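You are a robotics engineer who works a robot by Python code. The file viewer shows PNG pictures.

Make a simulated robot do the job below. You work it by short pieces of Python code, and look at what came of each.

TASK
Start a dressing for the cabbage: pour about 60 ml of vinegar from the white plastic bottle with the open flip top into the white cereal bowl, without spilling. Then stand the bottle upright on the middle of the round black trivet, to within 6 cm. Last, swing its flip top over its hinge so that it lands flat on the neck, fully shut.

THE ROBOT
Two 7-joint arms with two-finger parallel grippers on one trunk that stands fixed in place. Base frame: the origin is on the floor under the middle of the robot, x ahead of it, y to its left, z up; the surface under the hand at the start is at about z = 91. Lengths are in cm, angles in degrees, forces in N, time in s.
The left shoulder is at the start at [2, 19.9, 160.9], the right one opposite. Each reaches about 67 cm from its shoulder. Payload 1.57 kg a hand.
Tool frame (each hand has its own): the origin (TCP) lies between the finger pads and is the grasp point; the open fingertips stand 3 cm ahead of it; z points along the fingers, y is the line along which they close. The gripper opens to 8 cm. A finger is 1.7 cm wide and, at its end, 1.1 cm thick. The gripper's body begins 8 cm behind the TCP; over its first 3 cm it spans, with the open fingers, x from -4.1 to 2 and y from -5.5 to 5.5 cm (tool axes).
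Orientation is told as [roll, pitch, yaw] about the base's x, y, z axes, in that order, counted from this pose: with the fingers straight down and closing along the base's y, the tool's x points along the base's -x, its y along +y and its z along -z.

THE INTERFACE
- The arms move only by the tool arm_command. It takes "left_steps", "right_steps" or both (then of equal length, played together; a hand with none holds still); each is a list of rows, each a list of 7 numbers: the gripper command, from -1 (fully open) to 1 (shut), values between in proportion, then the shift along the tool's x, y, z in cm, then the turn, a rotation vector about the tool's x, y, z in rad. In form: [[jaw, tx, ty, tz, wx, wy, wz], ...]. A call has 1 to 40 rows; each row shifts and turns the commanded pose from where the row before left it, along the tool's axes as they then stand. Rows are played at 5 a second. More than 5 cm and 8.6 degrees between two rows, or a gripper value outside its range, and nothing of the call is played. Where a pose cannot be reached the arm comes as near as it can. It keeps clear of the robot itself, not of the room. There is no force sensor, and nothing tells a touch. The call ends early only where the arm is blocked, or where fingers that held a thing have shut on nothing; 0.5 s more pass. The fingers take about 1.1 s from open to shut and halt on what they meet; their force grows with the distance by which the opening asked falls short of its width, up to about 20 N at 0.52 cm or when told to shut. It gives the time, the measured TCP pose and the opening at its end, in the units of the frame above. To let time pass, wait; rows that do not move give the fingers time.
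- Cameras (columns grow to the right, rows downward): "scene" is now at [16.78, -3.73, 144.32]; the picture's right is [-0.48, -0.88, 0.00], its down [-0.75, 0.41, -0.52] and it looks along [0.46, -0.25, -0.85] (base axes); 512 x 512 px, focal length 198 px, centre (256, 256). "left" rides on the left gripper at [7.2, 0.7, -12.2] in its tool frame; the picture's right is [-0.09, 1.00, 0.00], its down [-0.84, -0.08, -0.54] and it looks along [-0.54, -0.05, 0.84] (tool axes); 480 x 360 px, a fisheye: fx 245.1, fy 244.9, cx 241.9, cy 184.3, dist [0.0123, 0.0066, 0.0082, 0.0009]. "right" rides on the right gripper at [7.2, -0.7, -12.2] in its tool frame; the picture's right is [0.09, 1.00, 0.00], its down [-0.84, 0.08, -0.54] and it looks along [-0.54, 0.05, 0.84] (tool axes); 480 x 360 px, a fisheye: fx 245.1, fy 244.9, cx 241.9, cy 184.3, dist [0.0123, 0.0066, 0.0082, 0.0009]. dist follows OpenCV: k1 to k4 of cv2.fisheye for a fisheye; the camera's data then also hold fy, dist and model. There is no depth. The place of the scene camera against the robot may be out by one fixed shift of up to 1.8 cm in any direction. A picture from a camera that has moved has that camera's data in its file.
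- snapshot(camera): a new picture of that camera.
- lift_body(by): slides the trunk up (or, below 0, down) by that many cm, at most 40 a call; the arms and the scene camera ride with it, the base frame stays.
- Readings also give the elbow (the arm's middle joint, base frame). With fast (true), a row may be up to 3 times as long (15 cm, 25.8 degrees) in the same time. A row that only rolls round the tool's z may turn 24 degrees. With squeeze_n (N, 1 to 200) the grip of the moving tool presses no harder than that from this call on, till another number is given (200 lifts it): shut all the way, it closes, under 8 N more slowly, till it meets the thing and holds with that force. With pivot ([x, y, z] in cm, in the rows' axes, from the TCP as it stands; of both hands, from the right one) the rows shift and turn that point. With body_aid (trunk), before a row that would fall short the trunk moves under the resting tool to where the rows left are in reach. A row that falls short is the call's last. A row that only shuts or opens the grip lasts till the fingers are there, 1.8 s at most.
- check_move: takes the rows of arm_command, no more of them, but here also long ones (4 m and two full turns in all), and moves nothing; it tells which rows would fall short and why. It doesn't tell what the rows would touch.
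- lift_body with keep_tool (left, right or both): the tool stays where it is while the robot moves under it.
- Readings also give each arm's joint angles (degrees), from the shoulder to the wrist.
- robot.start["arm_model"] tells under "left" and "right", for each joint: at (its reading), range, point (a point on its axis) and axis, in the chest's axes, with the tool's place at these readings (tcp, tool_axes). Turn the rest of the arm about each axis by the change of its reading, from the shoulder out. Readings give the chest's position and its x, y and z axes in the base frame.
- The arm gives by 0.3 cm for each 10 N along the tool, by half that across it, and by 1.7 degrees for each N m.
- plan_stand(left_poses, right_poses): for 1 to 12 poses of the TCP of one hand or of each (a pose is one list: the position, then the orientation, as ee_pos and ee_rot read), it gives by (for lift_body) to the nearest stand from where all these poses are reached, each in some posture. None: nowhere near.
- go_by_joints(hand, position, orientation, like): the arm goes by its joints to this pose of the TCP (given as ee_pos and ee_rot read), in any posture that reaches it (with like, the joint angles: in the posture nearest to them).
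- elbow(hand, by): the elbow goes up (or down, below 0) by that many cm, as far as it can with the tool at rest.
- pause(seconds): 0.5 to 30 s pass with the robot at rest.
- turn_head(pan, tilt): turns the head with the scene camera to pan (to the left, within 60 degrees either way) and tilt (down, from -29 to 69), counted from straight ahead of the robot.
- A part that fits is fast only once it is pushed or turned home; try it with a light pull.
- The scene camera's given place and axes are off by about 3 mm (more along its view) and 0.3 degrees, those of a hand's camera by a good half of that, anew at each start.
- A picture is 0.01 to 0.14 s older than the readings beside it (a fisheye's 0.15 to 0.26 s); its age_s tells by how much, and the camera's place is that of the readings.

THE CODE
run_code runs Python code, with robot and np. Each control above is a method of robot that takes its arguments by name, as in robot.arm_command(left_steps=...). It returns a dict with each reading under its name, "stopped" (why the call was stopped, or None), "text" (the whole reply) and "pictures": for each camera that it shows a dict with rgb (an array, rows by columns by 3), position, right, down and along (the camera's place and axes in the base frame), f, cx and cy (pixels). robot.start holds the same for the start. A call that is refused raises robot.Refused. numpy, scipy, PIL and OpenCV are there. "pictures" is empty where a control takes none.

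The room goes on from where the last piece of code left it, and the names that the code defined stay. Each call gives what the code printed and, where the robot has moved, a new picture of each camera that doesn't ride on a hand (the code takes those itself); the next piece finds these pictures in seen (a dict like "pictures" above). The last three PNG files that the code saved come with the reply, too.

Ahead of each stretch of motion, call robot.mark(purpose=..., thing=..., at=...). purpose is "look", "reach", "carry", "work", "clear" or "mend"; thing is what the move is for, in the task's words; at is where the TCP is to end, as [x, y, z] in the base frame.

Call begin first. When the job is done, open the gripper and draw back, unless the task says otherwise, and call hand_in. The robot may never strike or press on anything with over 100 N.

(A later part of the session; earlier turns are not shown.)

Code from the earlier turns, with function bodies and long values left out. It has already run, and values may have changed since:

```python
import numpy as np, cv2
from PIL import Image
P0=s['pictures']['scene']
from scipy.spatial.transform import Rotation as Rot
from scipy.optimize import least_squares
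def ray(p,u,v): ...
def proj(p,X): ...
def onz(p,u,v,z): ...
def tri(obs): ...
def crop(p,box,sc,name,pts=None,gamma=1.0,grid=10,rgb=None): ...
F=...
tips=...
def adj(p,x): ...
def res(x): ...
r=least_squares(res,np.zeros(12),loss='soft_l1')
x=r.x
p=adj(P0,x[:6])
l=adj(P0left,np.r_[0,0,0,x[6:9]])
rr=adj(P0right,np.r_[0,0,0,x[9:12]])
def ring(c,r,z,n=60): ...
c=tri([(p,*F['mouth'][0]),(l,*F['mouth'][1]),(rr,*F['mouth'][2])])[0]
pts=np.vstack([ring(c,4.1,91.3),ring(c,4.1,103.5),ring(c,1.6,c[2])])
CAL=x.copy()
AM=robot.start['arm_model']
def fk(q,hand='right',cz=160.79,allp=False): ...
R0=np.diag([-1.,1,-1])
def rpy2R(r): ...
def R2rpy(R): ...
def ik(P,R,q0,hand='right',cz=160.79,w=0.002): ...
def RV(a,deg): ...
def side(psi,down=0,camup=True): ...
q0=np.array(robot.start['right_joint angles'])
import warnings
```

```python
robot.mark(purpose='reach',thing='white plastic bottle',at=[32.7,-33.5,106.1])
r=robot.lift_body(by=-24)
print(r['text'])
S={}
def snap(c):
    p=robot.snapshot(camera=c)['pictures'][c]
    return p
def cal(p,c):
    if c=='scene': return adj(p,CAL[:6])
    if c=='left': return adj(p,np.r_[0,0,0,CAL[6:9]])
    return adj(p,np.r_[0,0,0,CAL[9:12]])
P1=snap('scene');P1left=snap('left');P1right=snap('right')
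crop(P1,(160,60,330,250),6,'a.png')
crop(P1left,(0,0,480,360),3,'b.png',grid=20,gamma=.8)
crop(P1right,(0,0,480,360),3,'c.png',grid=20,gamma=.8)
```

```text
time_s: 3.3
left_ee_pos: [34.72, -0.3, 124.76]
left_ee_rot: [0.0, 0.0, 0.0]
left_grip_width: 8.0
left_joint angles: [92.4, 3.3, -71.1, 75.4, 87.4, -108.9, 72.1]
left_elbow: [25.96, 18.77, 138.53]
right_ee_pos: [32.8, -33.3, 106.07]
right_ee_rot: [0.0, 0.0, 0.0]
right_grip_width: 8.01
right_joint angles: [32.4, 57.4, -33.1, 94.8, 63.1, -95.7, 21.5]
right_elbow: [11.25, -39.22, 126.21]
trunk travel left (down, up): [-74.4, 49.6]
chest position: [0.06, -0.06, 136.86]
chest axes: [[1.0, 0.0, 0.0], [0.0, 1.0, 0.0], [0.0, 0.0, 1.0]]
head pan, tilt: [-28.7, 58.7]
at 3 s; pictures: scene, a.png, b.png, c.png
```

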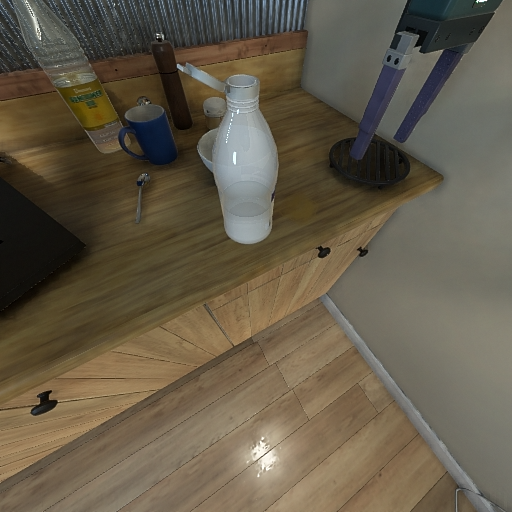

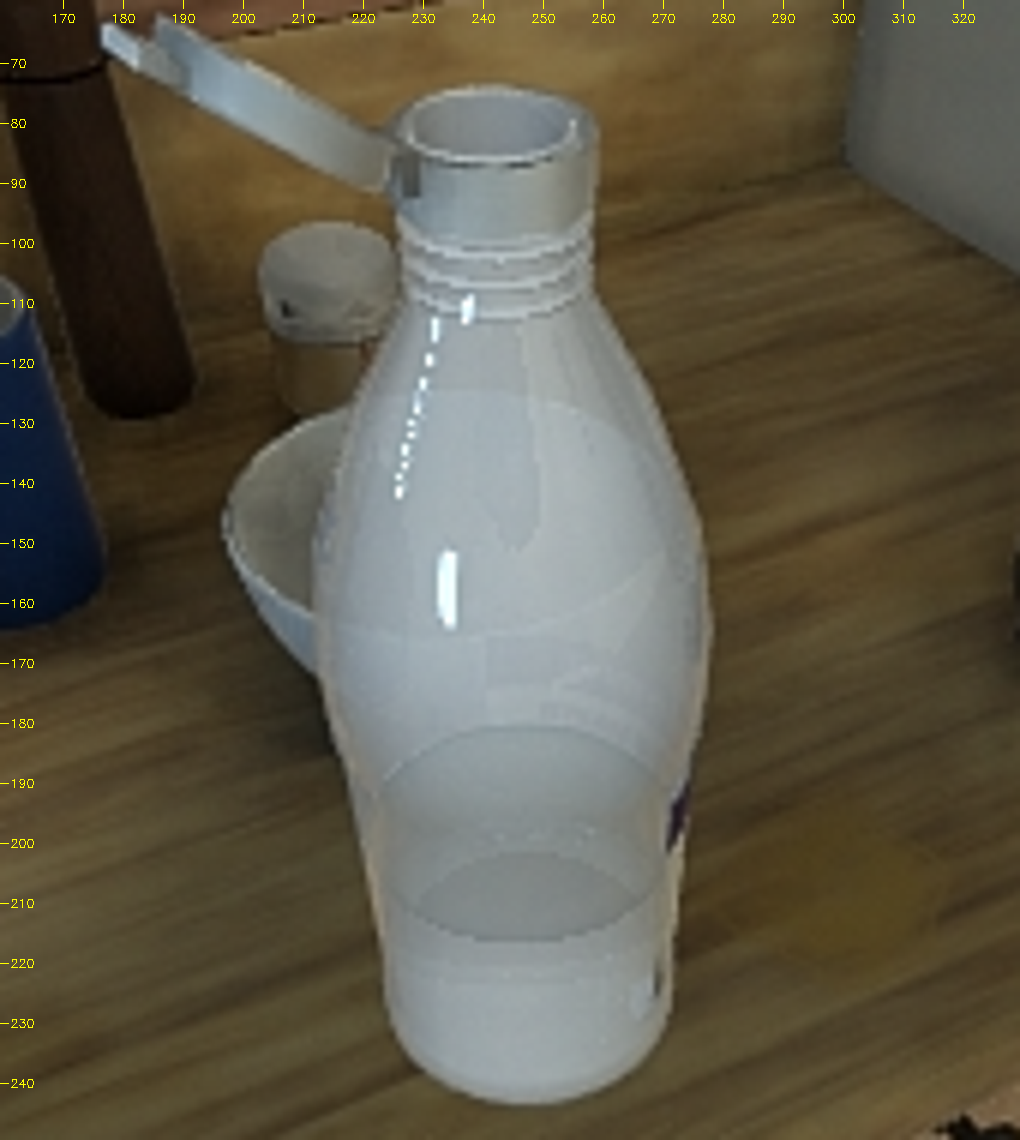

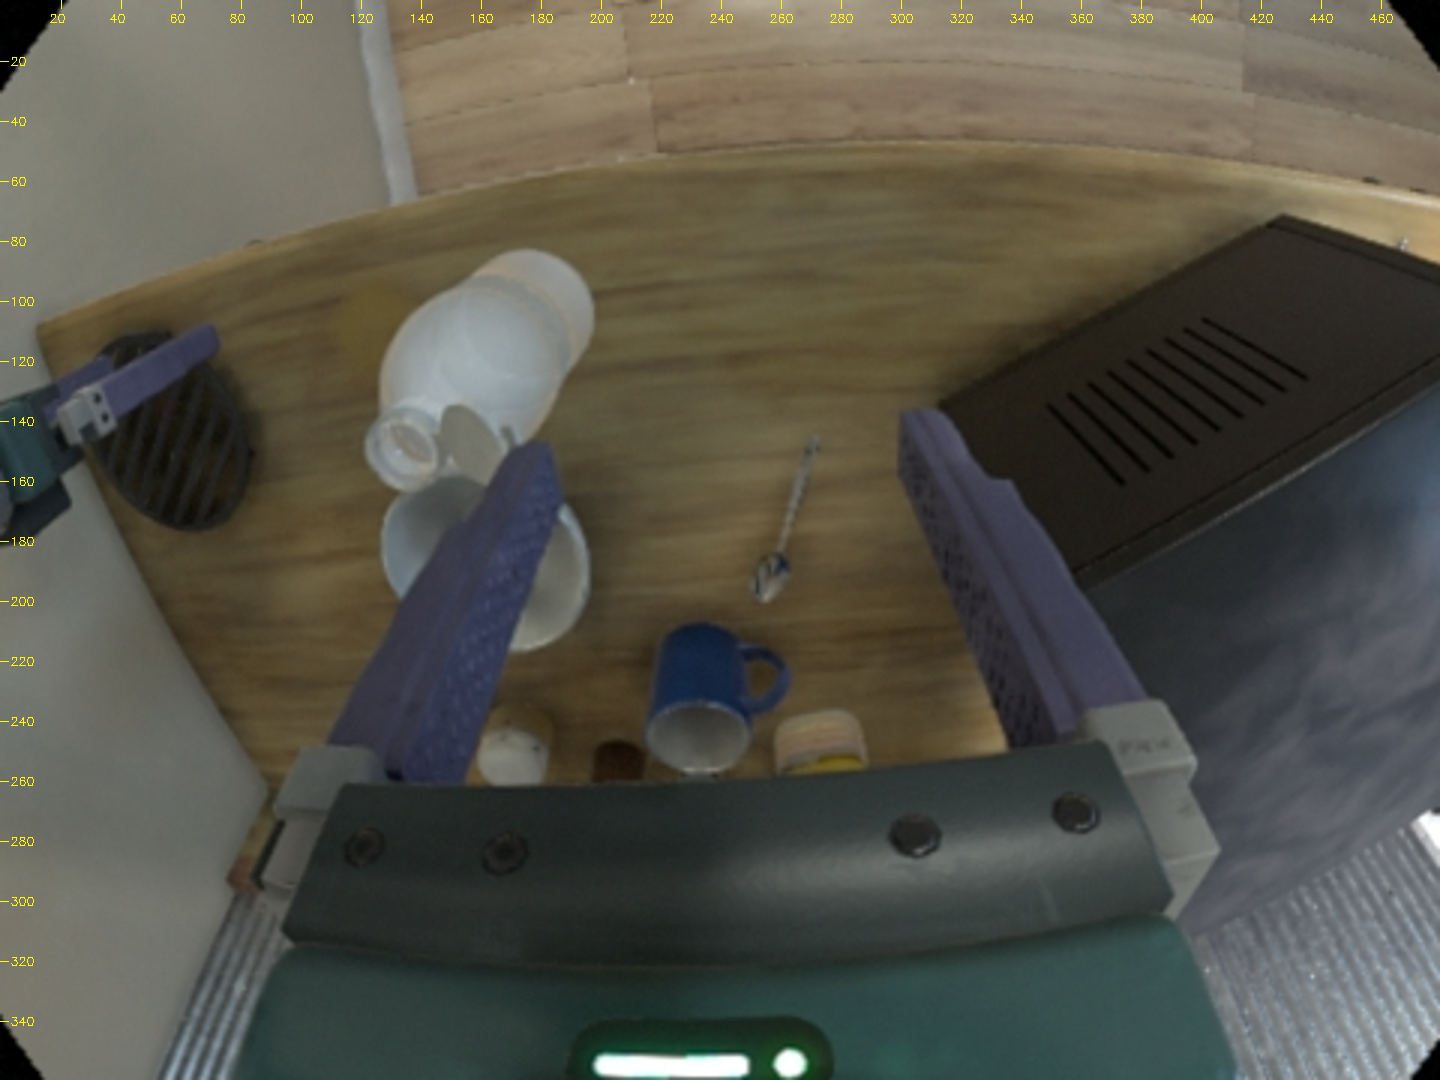

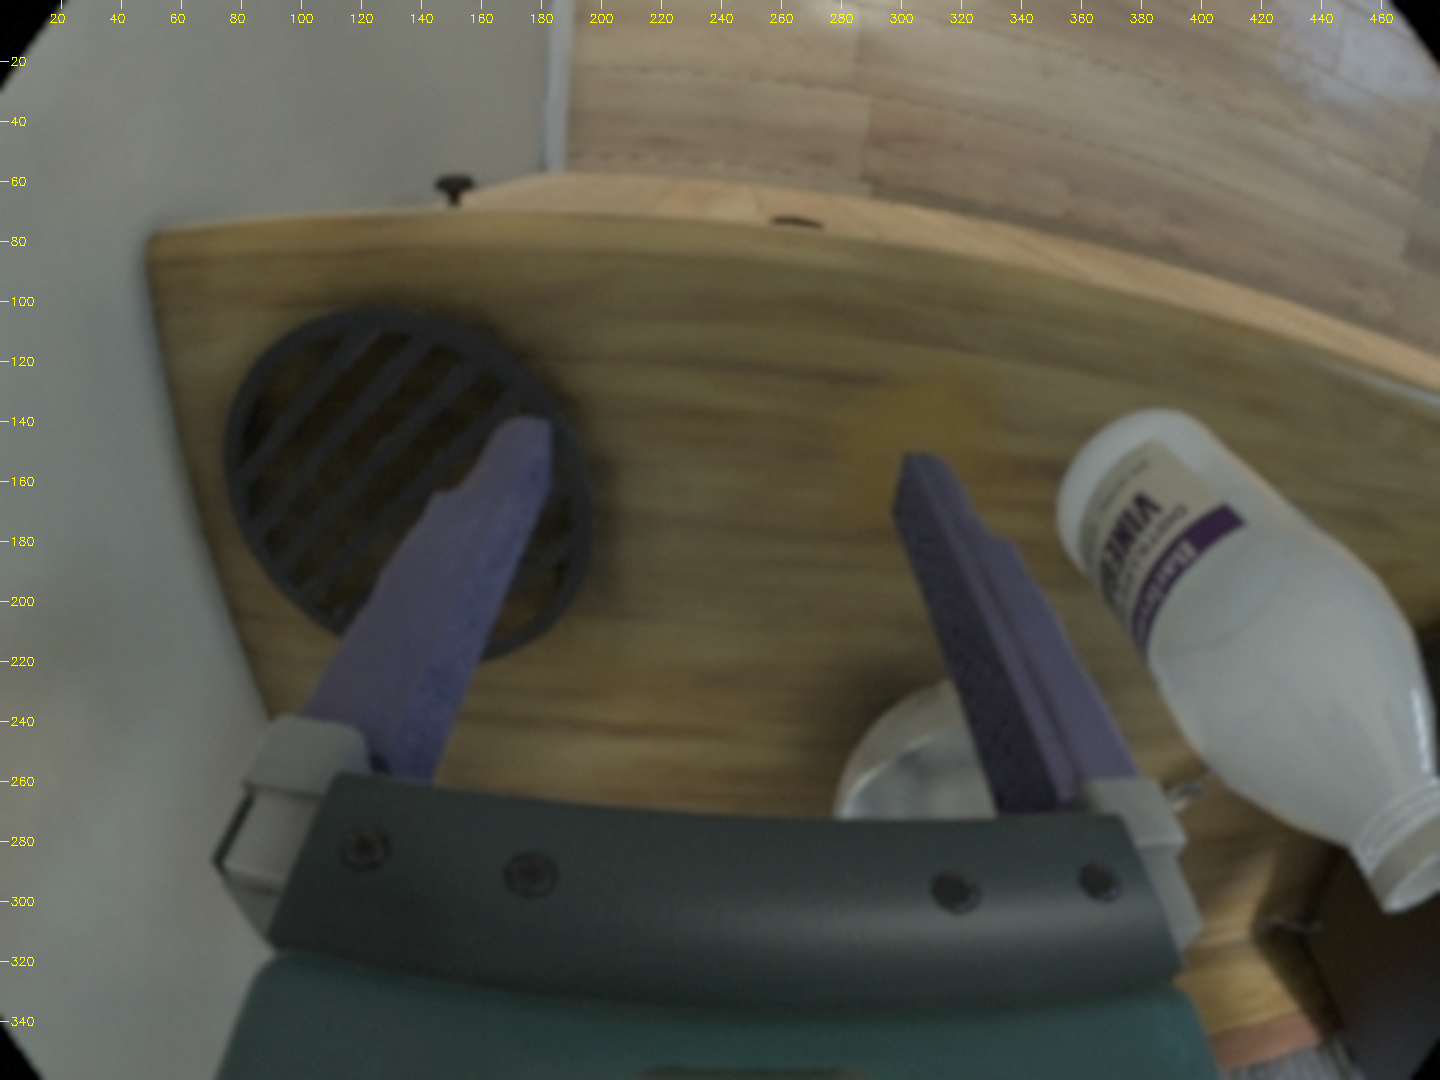

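```python
def avg(c,n=8):
    ps=[snap(c) for i in range(n)];p=dict(ps[0]);p['rgb']=np.mean([q['rgb'].astype(float) for q in ps],0);return p
P1=avg('scene',4);P1left=avg('left',4);P1right=avg('right',4)
from scipy.ndimage import map_coordinates
def edge_row(p,v,u0,u1,ch=2):
    a=p['rgb'][v,u0:u1+1,ch].astype(float);g=np.abs(np.diff(a));i=np.argmax(g)
    lo=max(i-1,0);hi=min(i+2,len(g));w=g[lo:hi]
    return u0+0.5+np.sum(np.arange(lo,hi)*w)/w.sum()
pc=cal(P1,'scene')
Lg=np.interp(np.arange(512),[82,95,108,130,150,165,180,200,225,235],[225,225.5,227,217,212,212,215,220,223.5,227])
Rg=np.interp(np.arange(512),[82,95,108,130,150,165,180,200,225,235],[259,258.5,258,270,277,278,277,273.5,271.5,268])
prof=[]
for v in range(84,234,3):
    a=edge_row(P1,v,int(Lg[v]-3),int(Lg[v]+3));b=edge_row(P1,v,int(Rg[v]-2),int(Rg[v]+4))
    out=[]
    for u in (a,b):
        o,d=ray(pc,u,v);t=((c[:2]-o[:2])@d[:2])/(d[:2]@d[:2]);X=o+t*d;out.append((np.linalg.norm(X[:2]-c[:2]),X[2]))
    prof.append((v,a,b,out[0][0],out[1][0],out[0][0]+out[1][0],(out[0][1]+out[1][1])/2))
print(np.array(prof))
crop(P1,(170,50,275,130),12,'a.png',grid=5)
crop(P1left,(110,75,210,225),8,'b.png')
crop(P1right,(340,120,480,320),6,'c.png',gamma=.8)
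```

```text
[[ 84.   225.47 259.27   1.3    1.91   3.21 112.17]
 [ 87.   224.15 259.23   1.45   1.91   3.36 111.95]
 [ 90.   226.22 259.22   1.28   1.91   3.2  111.71]
 [ 93.   224.61 258.71   1.47   1.87   3.33 111.47]
 [ 96.   225.38 258.42   1.43   1.84   3.27 111.23]
 [ 99.   226.39 258.07   1.36   1.81   3.17 110.98]
 [102.   226.32 258.11   1.4    1.81   3.21 110.73]
 [105.   226.47 258.22   1.41   1.83   3.24 110.47]
 [108.   227.26 258.35   1.37   1.84   3.21 110.2 ]
 [111.   226.2  260.17   1.51   2.04   3.55 109.94]
 [114.   225.35 261.62   1.63   2.2    3.83 109.67]
 [117.   222.85 263.45   1.93   2.4    4.33 109.41]
 [120.   221.83 265.32   2.08   2.61   4.69 109.14]
 [123.   219.74 267.09   2.35   2.82   5.16 108.86]
 [126.   219.1  268.38   2.46   2.97   5.43 108.57]
 [129.   218.56 269.38   2.57   3.1    5.67 108.28]
 [132.   217.42 270.61   2.74   3.26   6.   107.98]
 [135.   216.47 271.73   2.9    3.41   6.31 107.68]
 [138.   215.36 273.14   3.08   3.59   6.67 107.38]
 [141.   215.31 274.12   3.14   3.73   6.87 107.05]
 [144.   213.56 275.28   3.4    3.9    7.3  106.74]
 [147.   212.58 276.28   3.58   4.04   7.62 106.41]
 [150.   211.66 276.43   3.75   4.09   7.84 106.07]
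 [153.   211.74 277.3    3.81   4.23   8.04 105.72]
 [156.   211.94 277.46   3.85   4.29   8.14 105.35]
 [159.   211.62 277.69   3.96   4.35   8.32 104.97]
 [162.   211.64 278.12   4.04   4.45   8.48 104.59]
 [165.   213.35 278.33   3.9    4.51   8.41 104.16]
 [168.   212.5  277.59   4.08   4.46   8.54 103.75]
 [171.   210.75 277.44   4.38   4.48   8.86 103.36]
 [174.   213.23 277.22   4.15   4.49   8.64 102.88]
 [177.   213.71 276.65   4.17   4.46   8.63 102.41]
 [180.   214.57 276.28   4.14   4.45   8.59 101.93]
 [183.   215.22 275.43   4.14   4.38   8.52 101.42]
 [186.   216.72 274.6    4.02   4.3    8.32 100.88]
 [189.   217.3  274.19   4.02   4.29   8.31 100.35]
 [192.   217.9  272.91   4.03   4.14   8.17  99.79]
 [195.   218.59 273.82   4.02   4.32   8.34  99.25]
 [198.   219.21 271.98   4.02   4.09   8.1   98.63]
 [201.   219.8  273.49   4.02   4.36   8.38  98.07]
 [204.   220.49 273.45   4.01   4.4    8.41  97.45]
 [207.   220.96 272.66   4.03   4.33   8.36  96.8 ]
 [210.   221.48 272.35   4.05   4.33   8.37  96.13]
 [213.   222.24 272.53   4.02   4.41   8.43  95.44]
 [216.   222.69 271.54   4.05   4.29   8.34  94.71]
 [219.   223.37 271.56   4.04   4.35   8.39  93.97]
 [222.   223.49 271.33   4.13   4.36   8.48  93.22]
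 [225.   223.54 271.49   4.23   4.44   8.67  92.45]
 [228.   224.43 271.22   4.18   4.45   8.63  91.6 ]
 [231.   225.44 270.11   4.11   4.3    8.42  90.68]]
at 3 s; pictures: a.png, b.png, c.png
```

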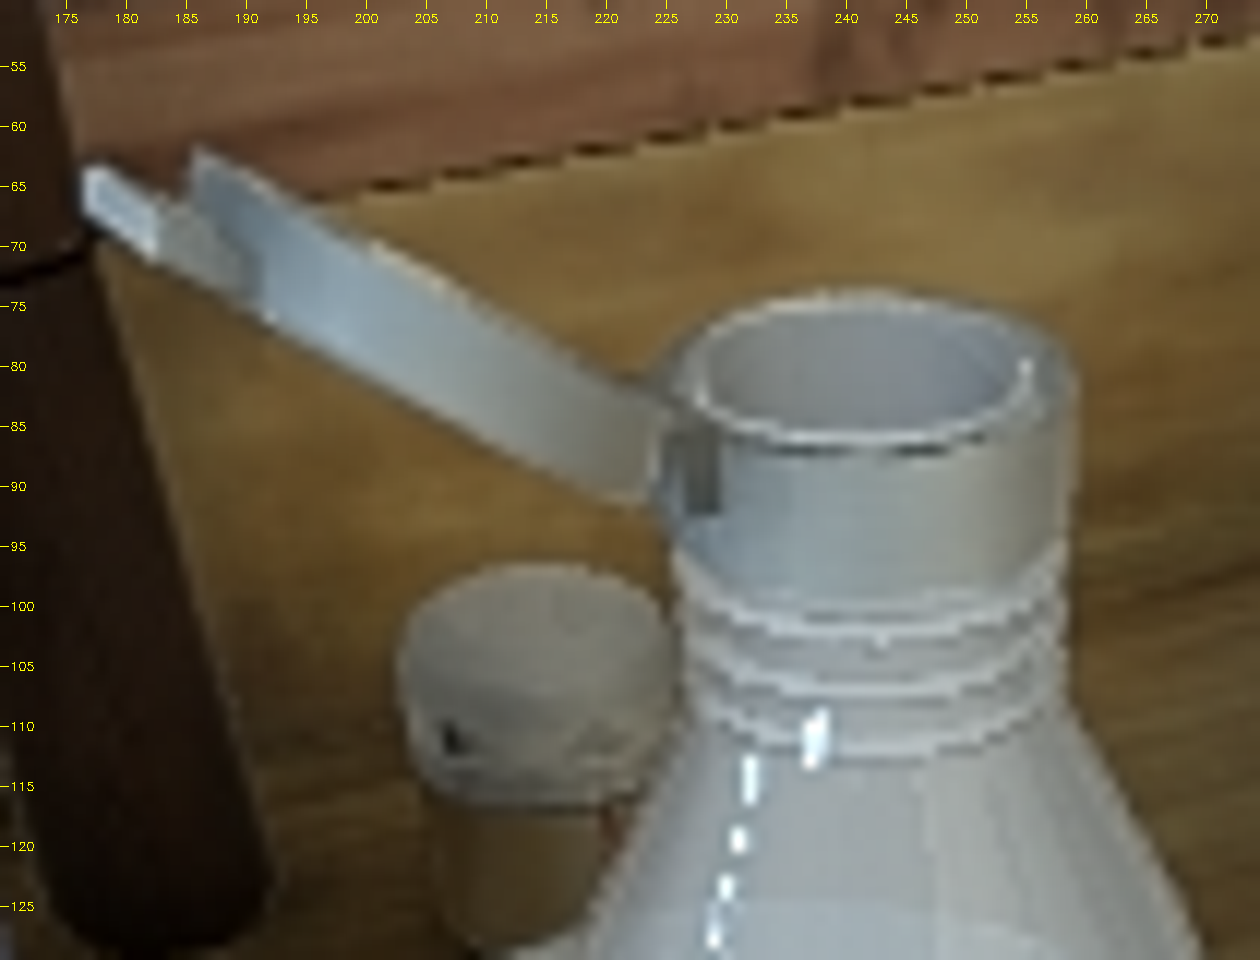

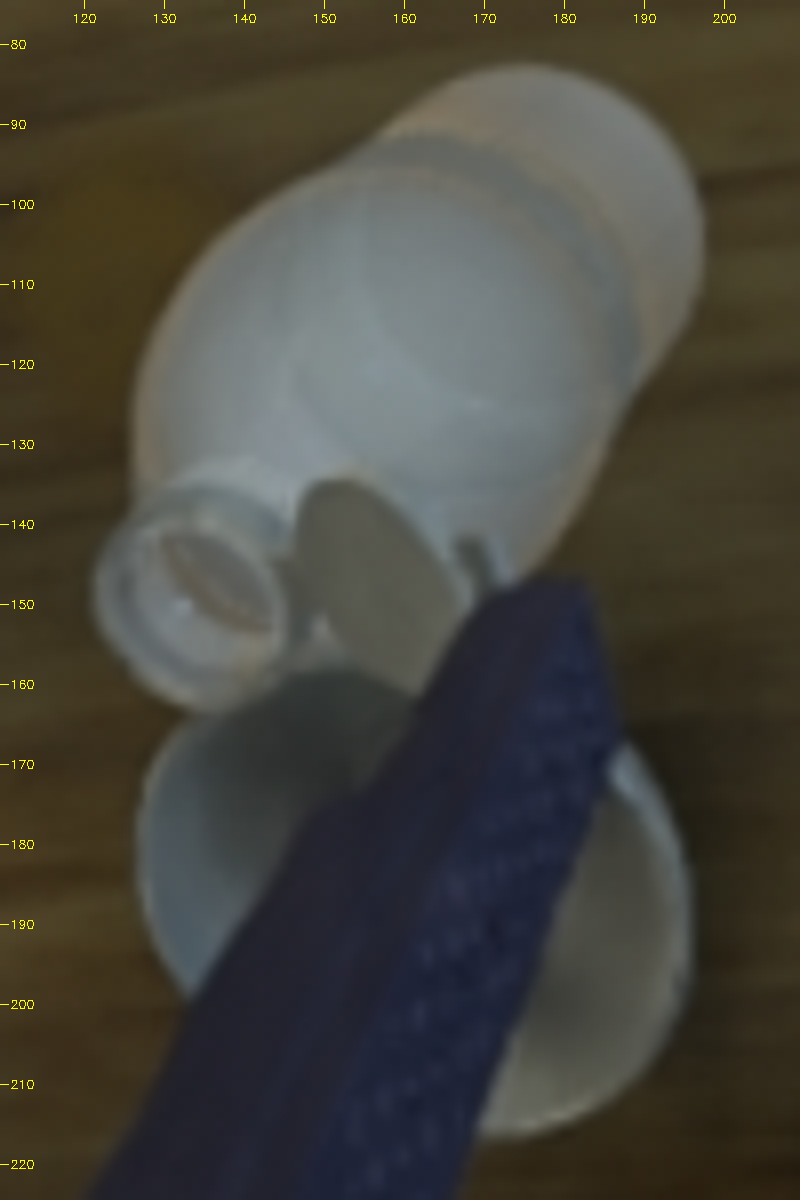

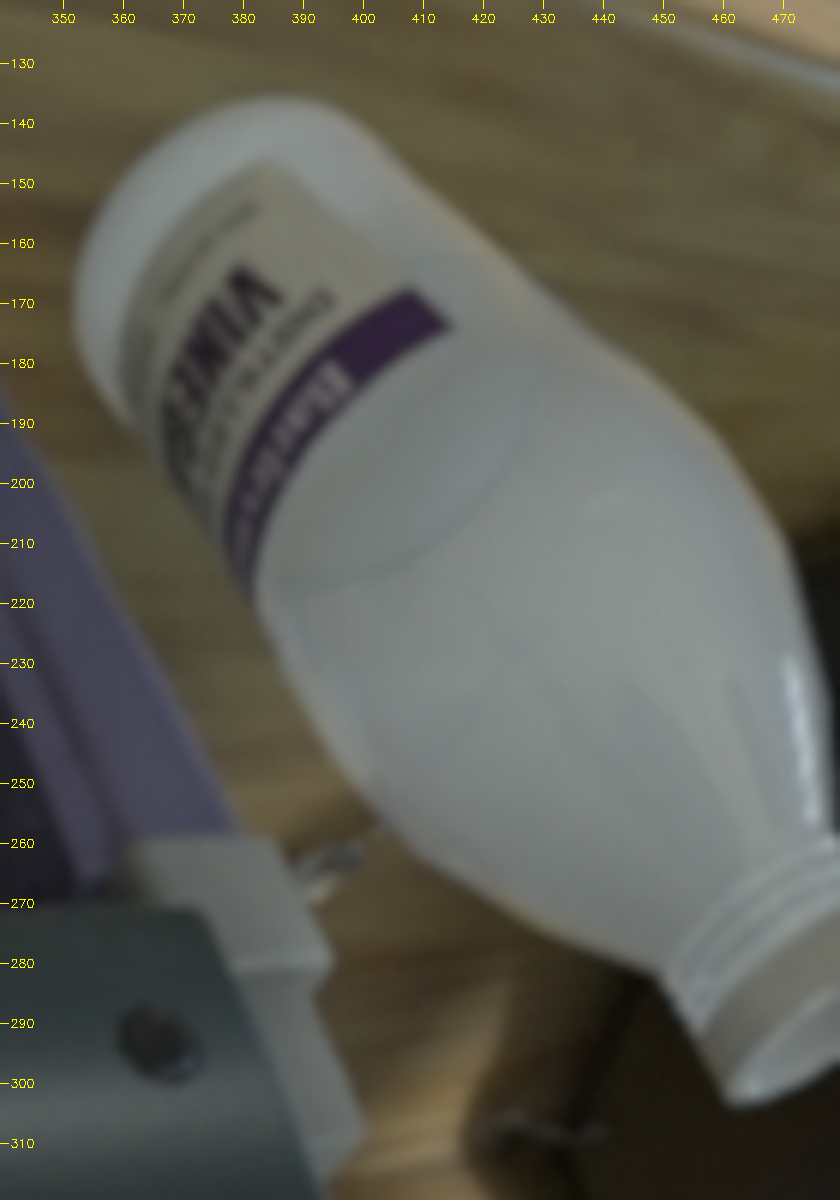

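```python
crop(P1,(300,110,460,270),7,'a.png',gamma=.7)
crop(P1right,(30,45,220,235),6,'b.png',gamma=.6)
ims=[crop(P0,(290,195,395,300),6,None,gamma=.7),crop(P0right,(115,50,220,155),6,None,gamma=.6),crop(P0left,(40,50,145,155),6,None,gamma=.6),crop(P1left,(0,75,105,180),6,None,gamma=.6)]
Image.fromarray(np.vstack([np.hstack(ims[:2]),np.hstack(ims[2:])])).save('c.png')
```

```text
at 3 s; pictures: a.png, b.png, c.png
```

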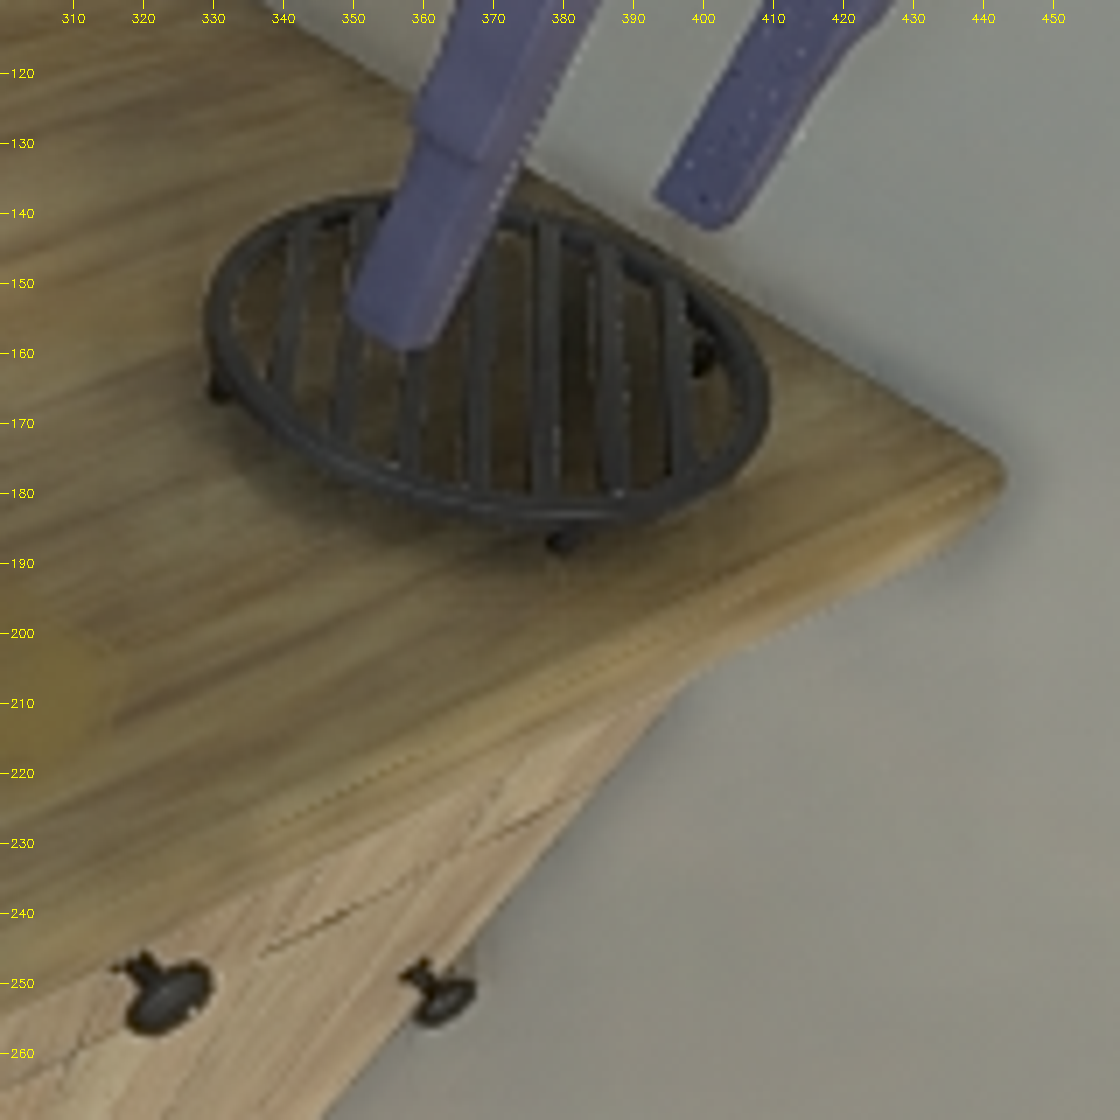

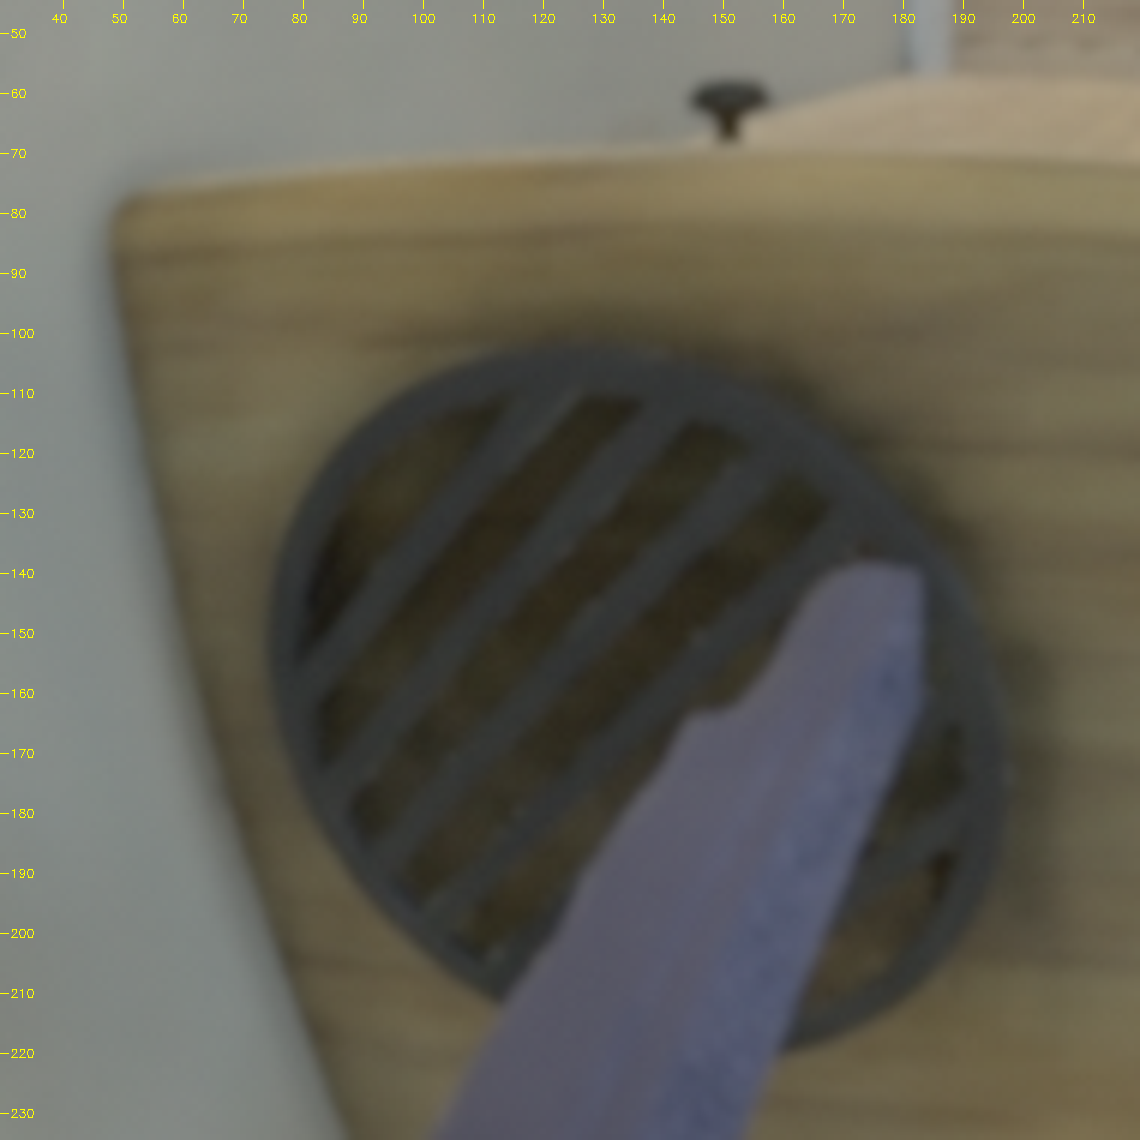

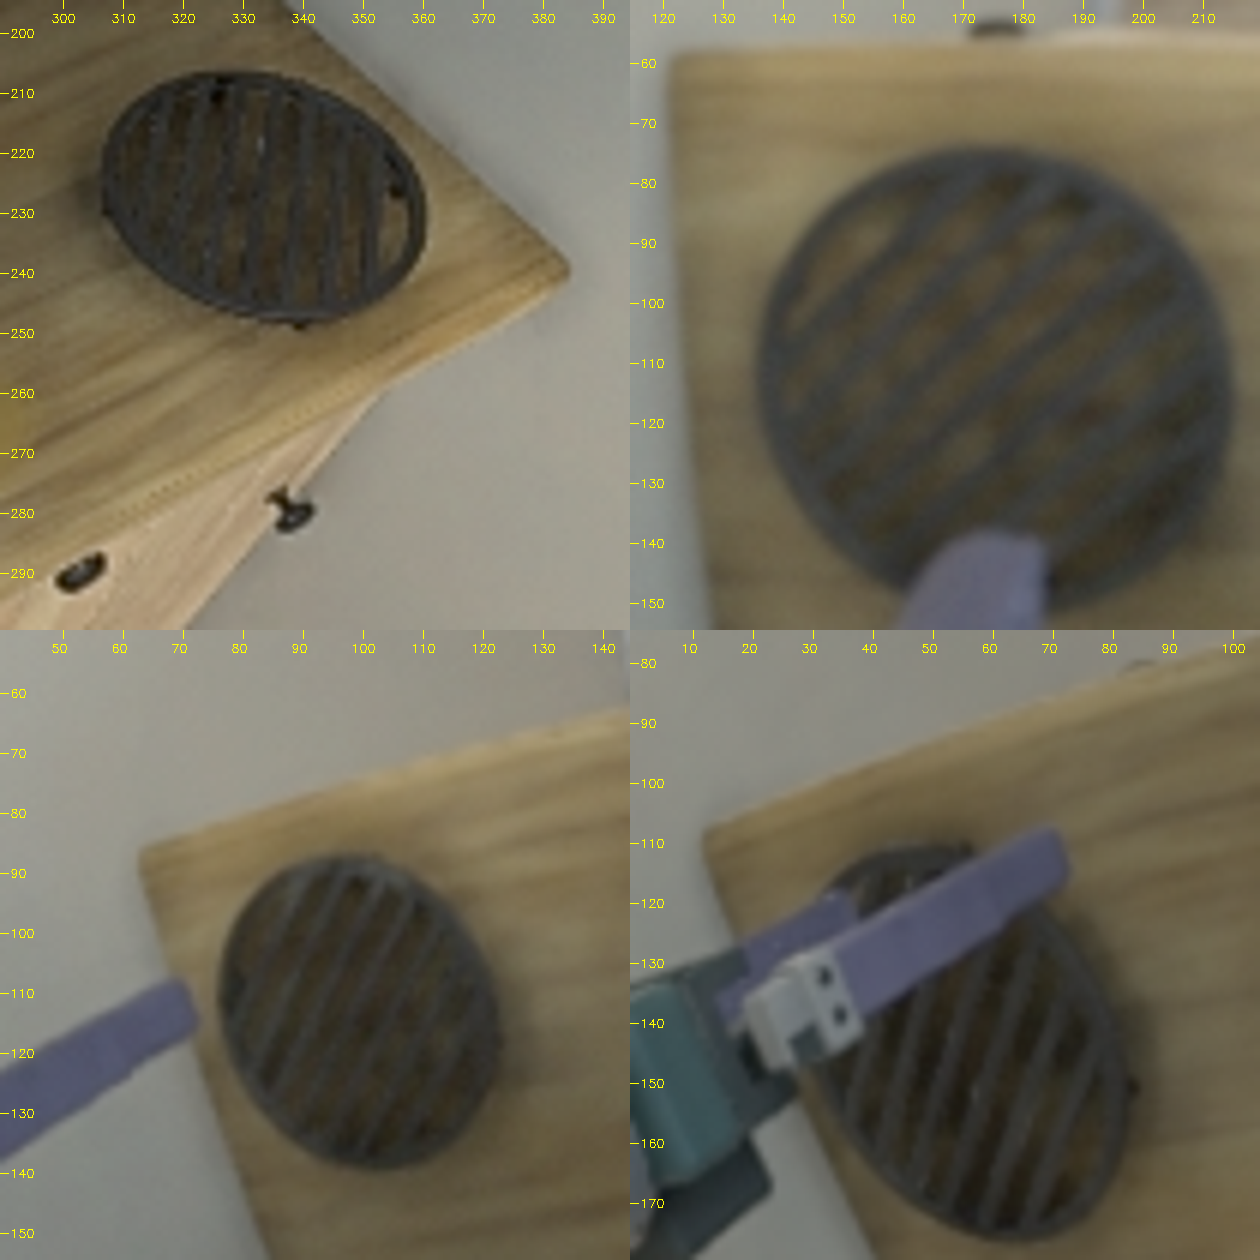

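```python
V={'P0':(P0,'scene'),'P0left':(P0left,'left'),'P0right':(P0right,'right'),'P1':(P1,'scene'),'P1left':(P1left,'left'),'P1right':(P1right,'right')}
RG={'trivet':(0.4,[41,-46.9,92.3,7.9],{'P0':[(306.2,224),(328,206.2),(360.5,231),(338,248.5)],
 'P0right':[(174,73.5),(135.5,112),(215.3,116),(148,84),(203,86),(148,140)],
 'P0left':[(97,86.5),(76.5,110),(123.3,116),(103,139.5)],
 'P1':[(328.7,156),(352,137.3),(409.5,166),(379,185),(335,143),(345,177.5)],
 'P1right':[(127,101.5),(74.3,152),(197.3,175),(90,114),(92,197),(183,209),(160,220)],
 'P1left':[(48,110.5),(82.8,152),(64,176.5)]}),
'bowl':(0.15,[52.7,-19,97,6.8],{'P0':[(242,205.3),(216.8,225),(265.8,224)],
 'P0left':[(183,116.5),(158.3,140),(209.3,142),(188,165)],
 'P0right':[(265.3,186),(294,212.3),(297,151.3)],
 'P1':[(196.5,146),(217,127.3),(240,166)],
 'P1left':[(126.5,180),(196,190),(173,216.7)]}),
'collar':(0.1,[37.7,-14,112.3,1.55],{'P0':[(248,227.8),(239.6,235),(256.6,235)],
 'P1':[(242,73.8),(259.3,81),(242,87.8),(224.8,82)],
 'P1left':[(121.2,148),(135,163.5),(124.5,158)],
 'P0left':[(172.5,106.5)],
 'P0right':[(371,166.5),(382.3,153)],
 'P1right':[(462,304),(478,297.5)]}),
'base':(0.6,[37.7,-14,91.7,3.7],{'P0':[(250,293.4)],'P1':[(248,243.6),(229,236),(266,236)],'P1left':[(175,82.5),(197.7,104),(190,87.5)],'P1right':[(385,135.5),(351.7,170),(362,146.5)],'P0left':[(197,68.5),(211.7,83)],'P0right':[(330,94.3),(309.6,114)]})}
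def cal(p,c,X=None):
    X=CAL if X is None else X
    if c=='scene': return adj(p,X[:6])
    k=X[6:12] if c=='left' else X[12:18]
    M=np.c_[p['right'],p['down'],p['along']]
    return adj(p,np.r_[M@k[:3],k[3:]])
TT=np.linspace(0,2*np.pi,1440,endpoint=False)
def ringres(p,uv,cx,cy,z,R,tube):
    X=np.c_[cx+R*np.cos(TT),cy+R*np.sin(TT),np.full(len(TT),z)];q=proj(p,X);cen=q.mean(0);out=[]
    for a in uv:
        i=np.argmin(((q-a)**2).sum(1));t=q[(i+1)%len(q)]-q[i-1];n=np.array([t[1],-t[0]]);n/=np.linalg.norm(n)
        if n@(q[i]-cen)<0:n=-n
        o,d1=ray(p,*q[i]);_,d2=ray(p,*(q[i]+n));cmpp=np.linalg.norm(X[i]-o)*np.linalg.norm(d1-d2)
        out.append(n@(a-q[i])-tube/cmpp)
    return out
PF=[{'P0':F[k][0],'P0left':F[k][1],'P0right':F[k][2]} for k in ('lid','salt','spoon','shaker')]
PF.append({'P0':(384,238.7),'P0left':(63.5,87.5),'P0right':(121.5,59),'P1':(442.5,176.5),'P1left':(12.5,109),'P1right':(48.5,79.5)})
PF.append({'P0':(338.3,280.3),'P1':(363,252.6),'P1right':(151,60.5),'P0right':(175.3,54.7)})
def res(x):
    C={k:cal(p,c_,x) for k,(p,c_) in V.items()};out=[]
    for j,(k,(tube,_,obs)) in enumerate(RG.items()):
        for v,uv in obs.items(): out+=[e/.4 for e in ringres(C[v],np.array(uv),*x[18+4*j:22+4*j],tube)]
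    for f in PF:
        obs=[(C[v],*uv) for v,uv in f.items()];X,_=tri(obs)
        for q,u,v in obs: out+=list((proj(q,X)[0]-[u,v])/0.6)
    for X,uv in tips: out+=list((proj(C['P0'],np.array(X))[0]-uv)/1.5)
    out+=list(x[3:6]/.3)+list(x[6:18]/.17)+list((x[26:28]-x[30:32])/.03)
    return np.array(out)
x0=np.r_[CAL[:6],np.zeros(12),np.concatenate([v[1] for v in RG.values()])]
r=least_squares(res,x0,loss='soft_l1',diff_step=None,x_scale=1.0);CAL=r.x[:18].copy()
print(CAL.reshape(3,6),r.x[18:].reshape(4,4),np.std(r.fun));print(r.fun)
print(np.sqrt(np.diag(np.linalg.inv(r.jac.T@r.jac))))
C={k:cal(p,c_) for k,(p,c_) in V.items()}
for f in PF: print(tri([(C[v],*uv) for v,uv in f.items()])[0])
print('tab',tri([(C['P0'],222,242.7),(C['P1'],179.5,67),(C['P0right'],409.3,163)]))
print('foot',tri([(C['P0'],339.5,249),(C['P1'],379.8,187.7)]),tri([(C['P0'],355.6,226.5),(C['P1'],399.8,162.3)]))
```

```text
[[-0.82  0.59 -0.48  0.15  0.46  0.03]
 [-0.01  0.04 -0.28 -0.25 -0.25  0.07]
 [-0.26  0.   -0.07  0.12  0.12 -0.14]] [[ 41.46 -47.42  92.09   8.6 ]
 [ 53.01 -18.97  97.58   7.39]
 [ 37.99 -13.82 112.3    1.59]
 [ 37.98 -13.82  91.43   3.87]] 1.0271791617366681
[-0.23 -0.1   0.04  1.19 -0.28  0.45 -0.45 -1.73 -0.83  0.13  1.05 -0.35  0.65 -0.24 -0.41  0.36  1.81 -0.12  0.21  3.02  0.64 -1.09 -0.06 -0.2
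  1.99  0.82 -1.05 -0.84 -0.37 -0.19 -0.85 -0.7  -1.14  0.66  0.91 -1.08  0.13 -0.1   3.72  5.32  0.63 -1.55 -1.28 -0.68 -0.02  0.53 -1.29  0.62
 -0.18 -3.2   0.18 -1.05 -0.88 -0.57  0.2   0.17  1.02  2.46  3.39  0.12 -0.63  0.43 -0.1  -0.92 -1.55  0.5  -0.1   1.72  0.02  0.03  0.41  0.25
 -0.59  0.03 -0.23  1.07 -0.55  1.12 -0.02  0.09 -0.18  0.32  0.42  0.13 -0.2  -0.    0.71 -0.58 -0.56 -0.05 -0.2  -0.22 -0.66  0.    0.81 -0.67
  0.76  0.55  0.04 -0.02  0.7  -0.54 -0.75  0.72  1.35 -0.59  0.89 -1.01  0.36 -0.3   1.76  0.73  0.49  0.03  0.13 -0.25  0.99  0.54  0.43 -0.12
 -0.11  0.26  0.02  0.74 -0.25 -0.08 -0.31  0.67 -0.31  0.51  1.52  0.09 -0.03  0.26 -1.67 -1.48 -1.48  0.44 -1.52  0.02 -0.41  0.71  0.71 -0.81
  0.29  0.1 ]
[0.16 0.17 0.13 0.14 0.12 0.16 0.14 0.12 0.18 0.12 0.13 0.13 0.2  0.1  0.13 0.1  0.14 0.14 0.16 0.23 0.16 0.04 0.2  0.19 0.19 0.05 0.14 0.16 0.13
 0.03 0.14 0.16 0.22 0.07]
[ 37.43 -10.19 113.57]
[78.03 -7.03 98.11]
[59.38  0.34 92.15]
[ 74.73 -23.6   96.16]
[ 29.5  -59.93  90.55]
[ 30.52 -55.63  59.86]
tab (array([ 37.24,  -7.98, 114.24]), [array([-0.4, -0.2]), array([-1. , -1.6]), array([-0.7, -1. ])])
foot (array([ 33.53, -43.87,  90.93]), [array([-0.1, -0. ]), array([0.1, 0.1])]) (array([ 37.88, -55.14,  90.93]), [array([0.3, 0.2]), array([-0.5, -0.2])])
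at 3 s; pictures: none, as the robot has not moved
```

```python
from scipy.spatial.transform import Slerp
ST={'P':np.array([32.8,-33.3,106.07]),'R':rpy2R([0,0,0]),'q':np.array([32.4,57.4,-33.1,94.8,63.1,-95.7,21.5]),'cz':136.86}
def rows_for(path,P=None,R=None):
    P=ST['P'] if P is None else P;R=ST['R'] if R is None else R;rows=[]
    for j,p_,r_ in path:
        rows.append([float(j)]+[float(v) for v in R.T@(p_-P)]+[float(v) for v in Rot.from_matrix(R.T@r_).as_rotvec()]);P,R=p_,r_
    return rows
def ease(n,a=.25):
    t=(np.arange(n)+.5)/n;v=np.minimum(1,np.minimum(t,1-t)/a);s=np.cumsum(v);return s/s[-1]
def seg(P0_,R0_,P1_,R1_,n,j0,j1=None,a=.25):
    j1=j0 if j1 is None else j1;sl=Slerp([0,1],Rot.from_matrix([R0_,R1_]))
    return [(j0+(j1-j0)*s,P0_+(P1_-P0_)*s,sl(min(s,1)).as_matrix()) for s in ease(n,a)]
def play(path,**kw):
    r=robot.arm_command(right_steps=rows_for(path),**kw)
    ST['P'],ST['R']=path[-1][1].copy(),path[-1][2].copy();ST['q']=np.array(r['right_joint angles']);ST['cz']=r['chest position'][2]
    ST['Pm']=np.array(r['right_ee_pos']);ST['Rm']=rpy2R(r['right_ee_rot']);ST['t']=r['time_s']
    print('t',r['time_s'],'stopped',r['stopped'],'pos',ST['Pm'],'err',ST['Pm']-ST['P'],'roterr',np.degrees(Rot.from_matrix(ST['R'].T@ST['Rm']).as_rotvec()),'grip',r['right_grip_width'],'q',ST['q'],'cz',ST['cz'])
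    return r
NECK=np.array([37.95,-13.85,111.15]);GO=0.8
def gp(N,R): return np.array(N)-GO*R[:,2]
def rolled(psi,th): return side(psi,0,False)@RV([0,0,1],th)
Rg_=side(80,0,False)
key=[(-1,NECK-6*Rg_[:,2],Rg_),(-1,gp(NECK,Rg_),Rg_),(1,gp(NECK+[0,0,2.5],Rg_),Rg_),(1,gp([44,-13,111],rolled(40,35)),rolled(40,35)),(1,gp([52.5,-15.5,106],rolled(15,70)),rolled(15,70)),(1,gp([52.5,-15.5,102.5],rolled(15,98)),rolled(15,98)),(1,gp([50,-15.5,112],rolled(15,50)),rolled(15,50)),(1,gp([38,-25,117],rolled(10,0)),rolled(10,0)),(1,gp([41,-47,112.7],rolled(5,0)),rolled(5,0))]
print(robot.check_move(right_steps=rows_for(key))['text'])
for cz in (136.86,132):
    q=ST['q'].copy();Pp,Rp=ST['P']+[0,0,cz-136.86],ST['R']
    for j,P,R in key:
        for _,p_,r_ in seg(Pp,Rp,P,R,8,0): q,e=ik(p_,r_,q,cz=cz)
        Pp,Rp=P,R;pp=fk(q,cz=cz,allp=True)[2];print(np.round(q),round(e,2),'elbow',pp[3],'wrist',pp[5],'bottle bottom',P+GO*R[:,2]+20.2*R[:,0])
```

```text
every row is in reach
[  31.   30.   -5.   36.  116. -102. -109.] 0.0 elbow [ 15.08 -31.58 120.38] wrist [ 33.25 -40.44 111.14] bottle bottom [ 37.05 -18.97  90.95]
[  26.   25.   -5.   50.  115.  -92. -103.] 0.0 elbow [ 13.9  -29.73 118.4 ] wrist [ 34.16 -35.32 111.14] bottle bottom [ 37.95 -13.85  90.95]
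[ 23.  27.  -4.  59. 116. -90. -96.] 0.0 elbow [ 12.96 -30.41 118.19] wrist [ 34.16 -35.32 113.64] bottle bottom [ 37.95 -13.85  93.45]
[  2.  16.  -1.  88. 107. -40. -57.] 0.0 elbow [  5.27 -26.38 113.92] wrist [ 27.29 -27.01 110.99] bottle bottom [36.55 -4.12 94.45]
[ 16.  -3.  10.  59. 118. -27. -57.] 0.0 elbow [ 11.05 -18.92 114.58] wrist [ 31.44 -21.13 106.  ] bottle bottom [47.59  2.84 99.09]
[ 23.  -3.  16.  37. 129. -37. -48.] 0.0 elbow [ 13.82 -19.16 115.9 ] wrist [ 31.44 -21.13 102.51] bottle bottom [ 47.32   3.82 105.31]
[  8.  19. -19.  88. 108.   2. -38.] 0.0 elbow [  7.57 -26.73 114.47] wrist [ 28.94 -21.13 111.99] bottle bottom [46.   -0.55 99.02]
[-25.  61. -16. 124. 107.  32. -61.] 0.0 elbow [ -0.82 -40.41 124.6 ] wrist [ 16.53 -28.78 116.99] bottle bottom [ 38.  -25.   96.8]
[ -2.  69. -33.  66.  51.  44.  24.] 0.0 elbow [  3.82 -41.76 126.97] wrist [ 19.28 -48.9  112.69] bottle bottom [ 41.  -47.   92.5]
[ 24.  33.  -1.  58. 120. -97. -94.] 0.0 elbow [ 12.66 -32.93 114.8 ] wrist [ 33.25 -40.44 111.14] bottle bottom [ 37.05 -18.97  90.95]
[ 22.  28.  -3.  67. 117. -88. -90.] 0.0 elbow [ 12.47 -30.97 113.38] wrist [ 34.16 -35.32 111.14] bottle bottom [ 37.95 -13.85  90.95]
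[ 22.  29.  -2.  73. 118. -87. -84.] 0.0 elbow [ 12.25 -31.54 113.6 ] wrist [ 34.16 -35.32 113.64] bottle bottom [ 37.95 -13.85  93.45]
[  1.  21.  -3. 100.  98. -35. -38.] 0.0 elbow [  5.15 -28.39 109.7 ] wrist [ 27.29 -27.01 110.99] bottle bottom [36.55 -4.12 94.45]
[ 12.   3.  -1.  77.  99. -14. -26.] 0.0 elbow [  9.44 -21.22 109.15] wrist [ 31.44 -21.13 106.  ] bottle bottom [47.59  2.84 99.09]
[ 14.  -3.   8.  65. 113. -24. -22.] 0.0 elbow [ 10.42 -19.18 109.47] wrist [ 31.44 -21.13 102.5 ] bottle bottom [ 47.32   3.82 105.31]
[  6.  -0.   3. 100.  50. -24.   2.] 0.0 elbow [  7.04 -19.83 108.46] wrist [ 28.94 -21.14 111.99] bottle bottom [46.   -0.55 99.02]
[-25.  21.  16. 134.  42. -23. -13.] 0.0 elbow [ -4.84 -29.25 110.91] wrist [ 16.53 -28.78 116.99] bottle bottom [ 38.  -25.   96.8]
[-24.  73.  -3.  79.  48.  34.  26.] 0.0 elbow [  1.38 -42.69 124.32] wrist [ 19.28 -48.9  112.69] bottle bottom [ 41.  -47.   92.5]
at 3 s; pictures: scene
```

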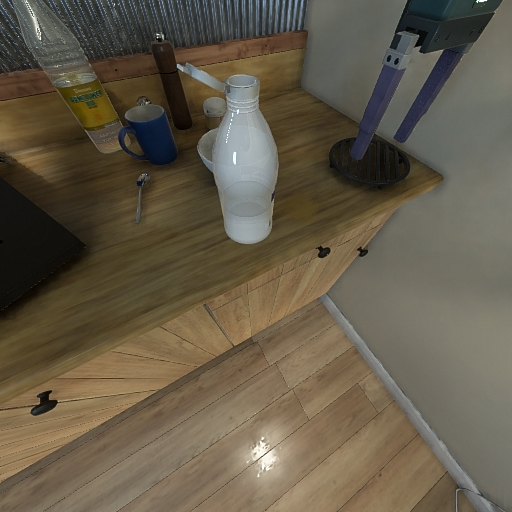

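```python
Ppre=NECK-5.5*Rg_[:,2]
path=seg(ST['P'],ST['R'],Ppre,Rg_,19,-1,-0.5)
rows=np.array(rows_for(path));print(np.degrees(np.linalg.norm(rows[:,4:],axis=1)).max())
ck=robot.check_move(right_steps=rows.tolist())['text'];print(ck)
if 'every row' in ck:
    robot.mark(purpose='reach',thing='white plastic bottle',at=gp(NECK,Rg_).tolist())
    r=play(path)
    P2=avg('scene',2);P2right=avg('right',3);P2left=avg('left',3)
    def fingers(P,R,w):
        pts=[]
        for s in(-1,1):
            for xx in(-.85,.85):
                for z in np.arange(-6,3.01,.25): pts.append([xx,s*w/2,z])
        return P+np.array(pts)@R.T
    pts=np.vstack([ring(NECK,1.62,112.35),ring(NECK,1.6,110.2),ring(NECK,4.0,98.6),fingers(ST['Pm'],ST['Rm'],r['right_grip_width'])])
    crop(cal(P2,'scene'),(170,30,370,150),7,'a.png',pts)
    crop(cal(P2right,'right'),(80,0,400,300),4,'b.png',pts,gamma=.8)
    crop(cal(P2left,'left'),(20,70,210,220),7,'c.png',pts,gamma=.8)
```

```text
8.020979518154363
every row is in reach
t 7.5 stopped None pos [ 36.93 -19.21 110.96] err [-0.06  0.06 -0.19] roterr [ 0.2   0.17 -0.1 ] grip 5.94 q [  31.2   31.1  -10.7   36.7  120.8  -99.  -109.8] cz 136.91
at 7 s; pictures: scene, a.png, b.png, c.png
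```

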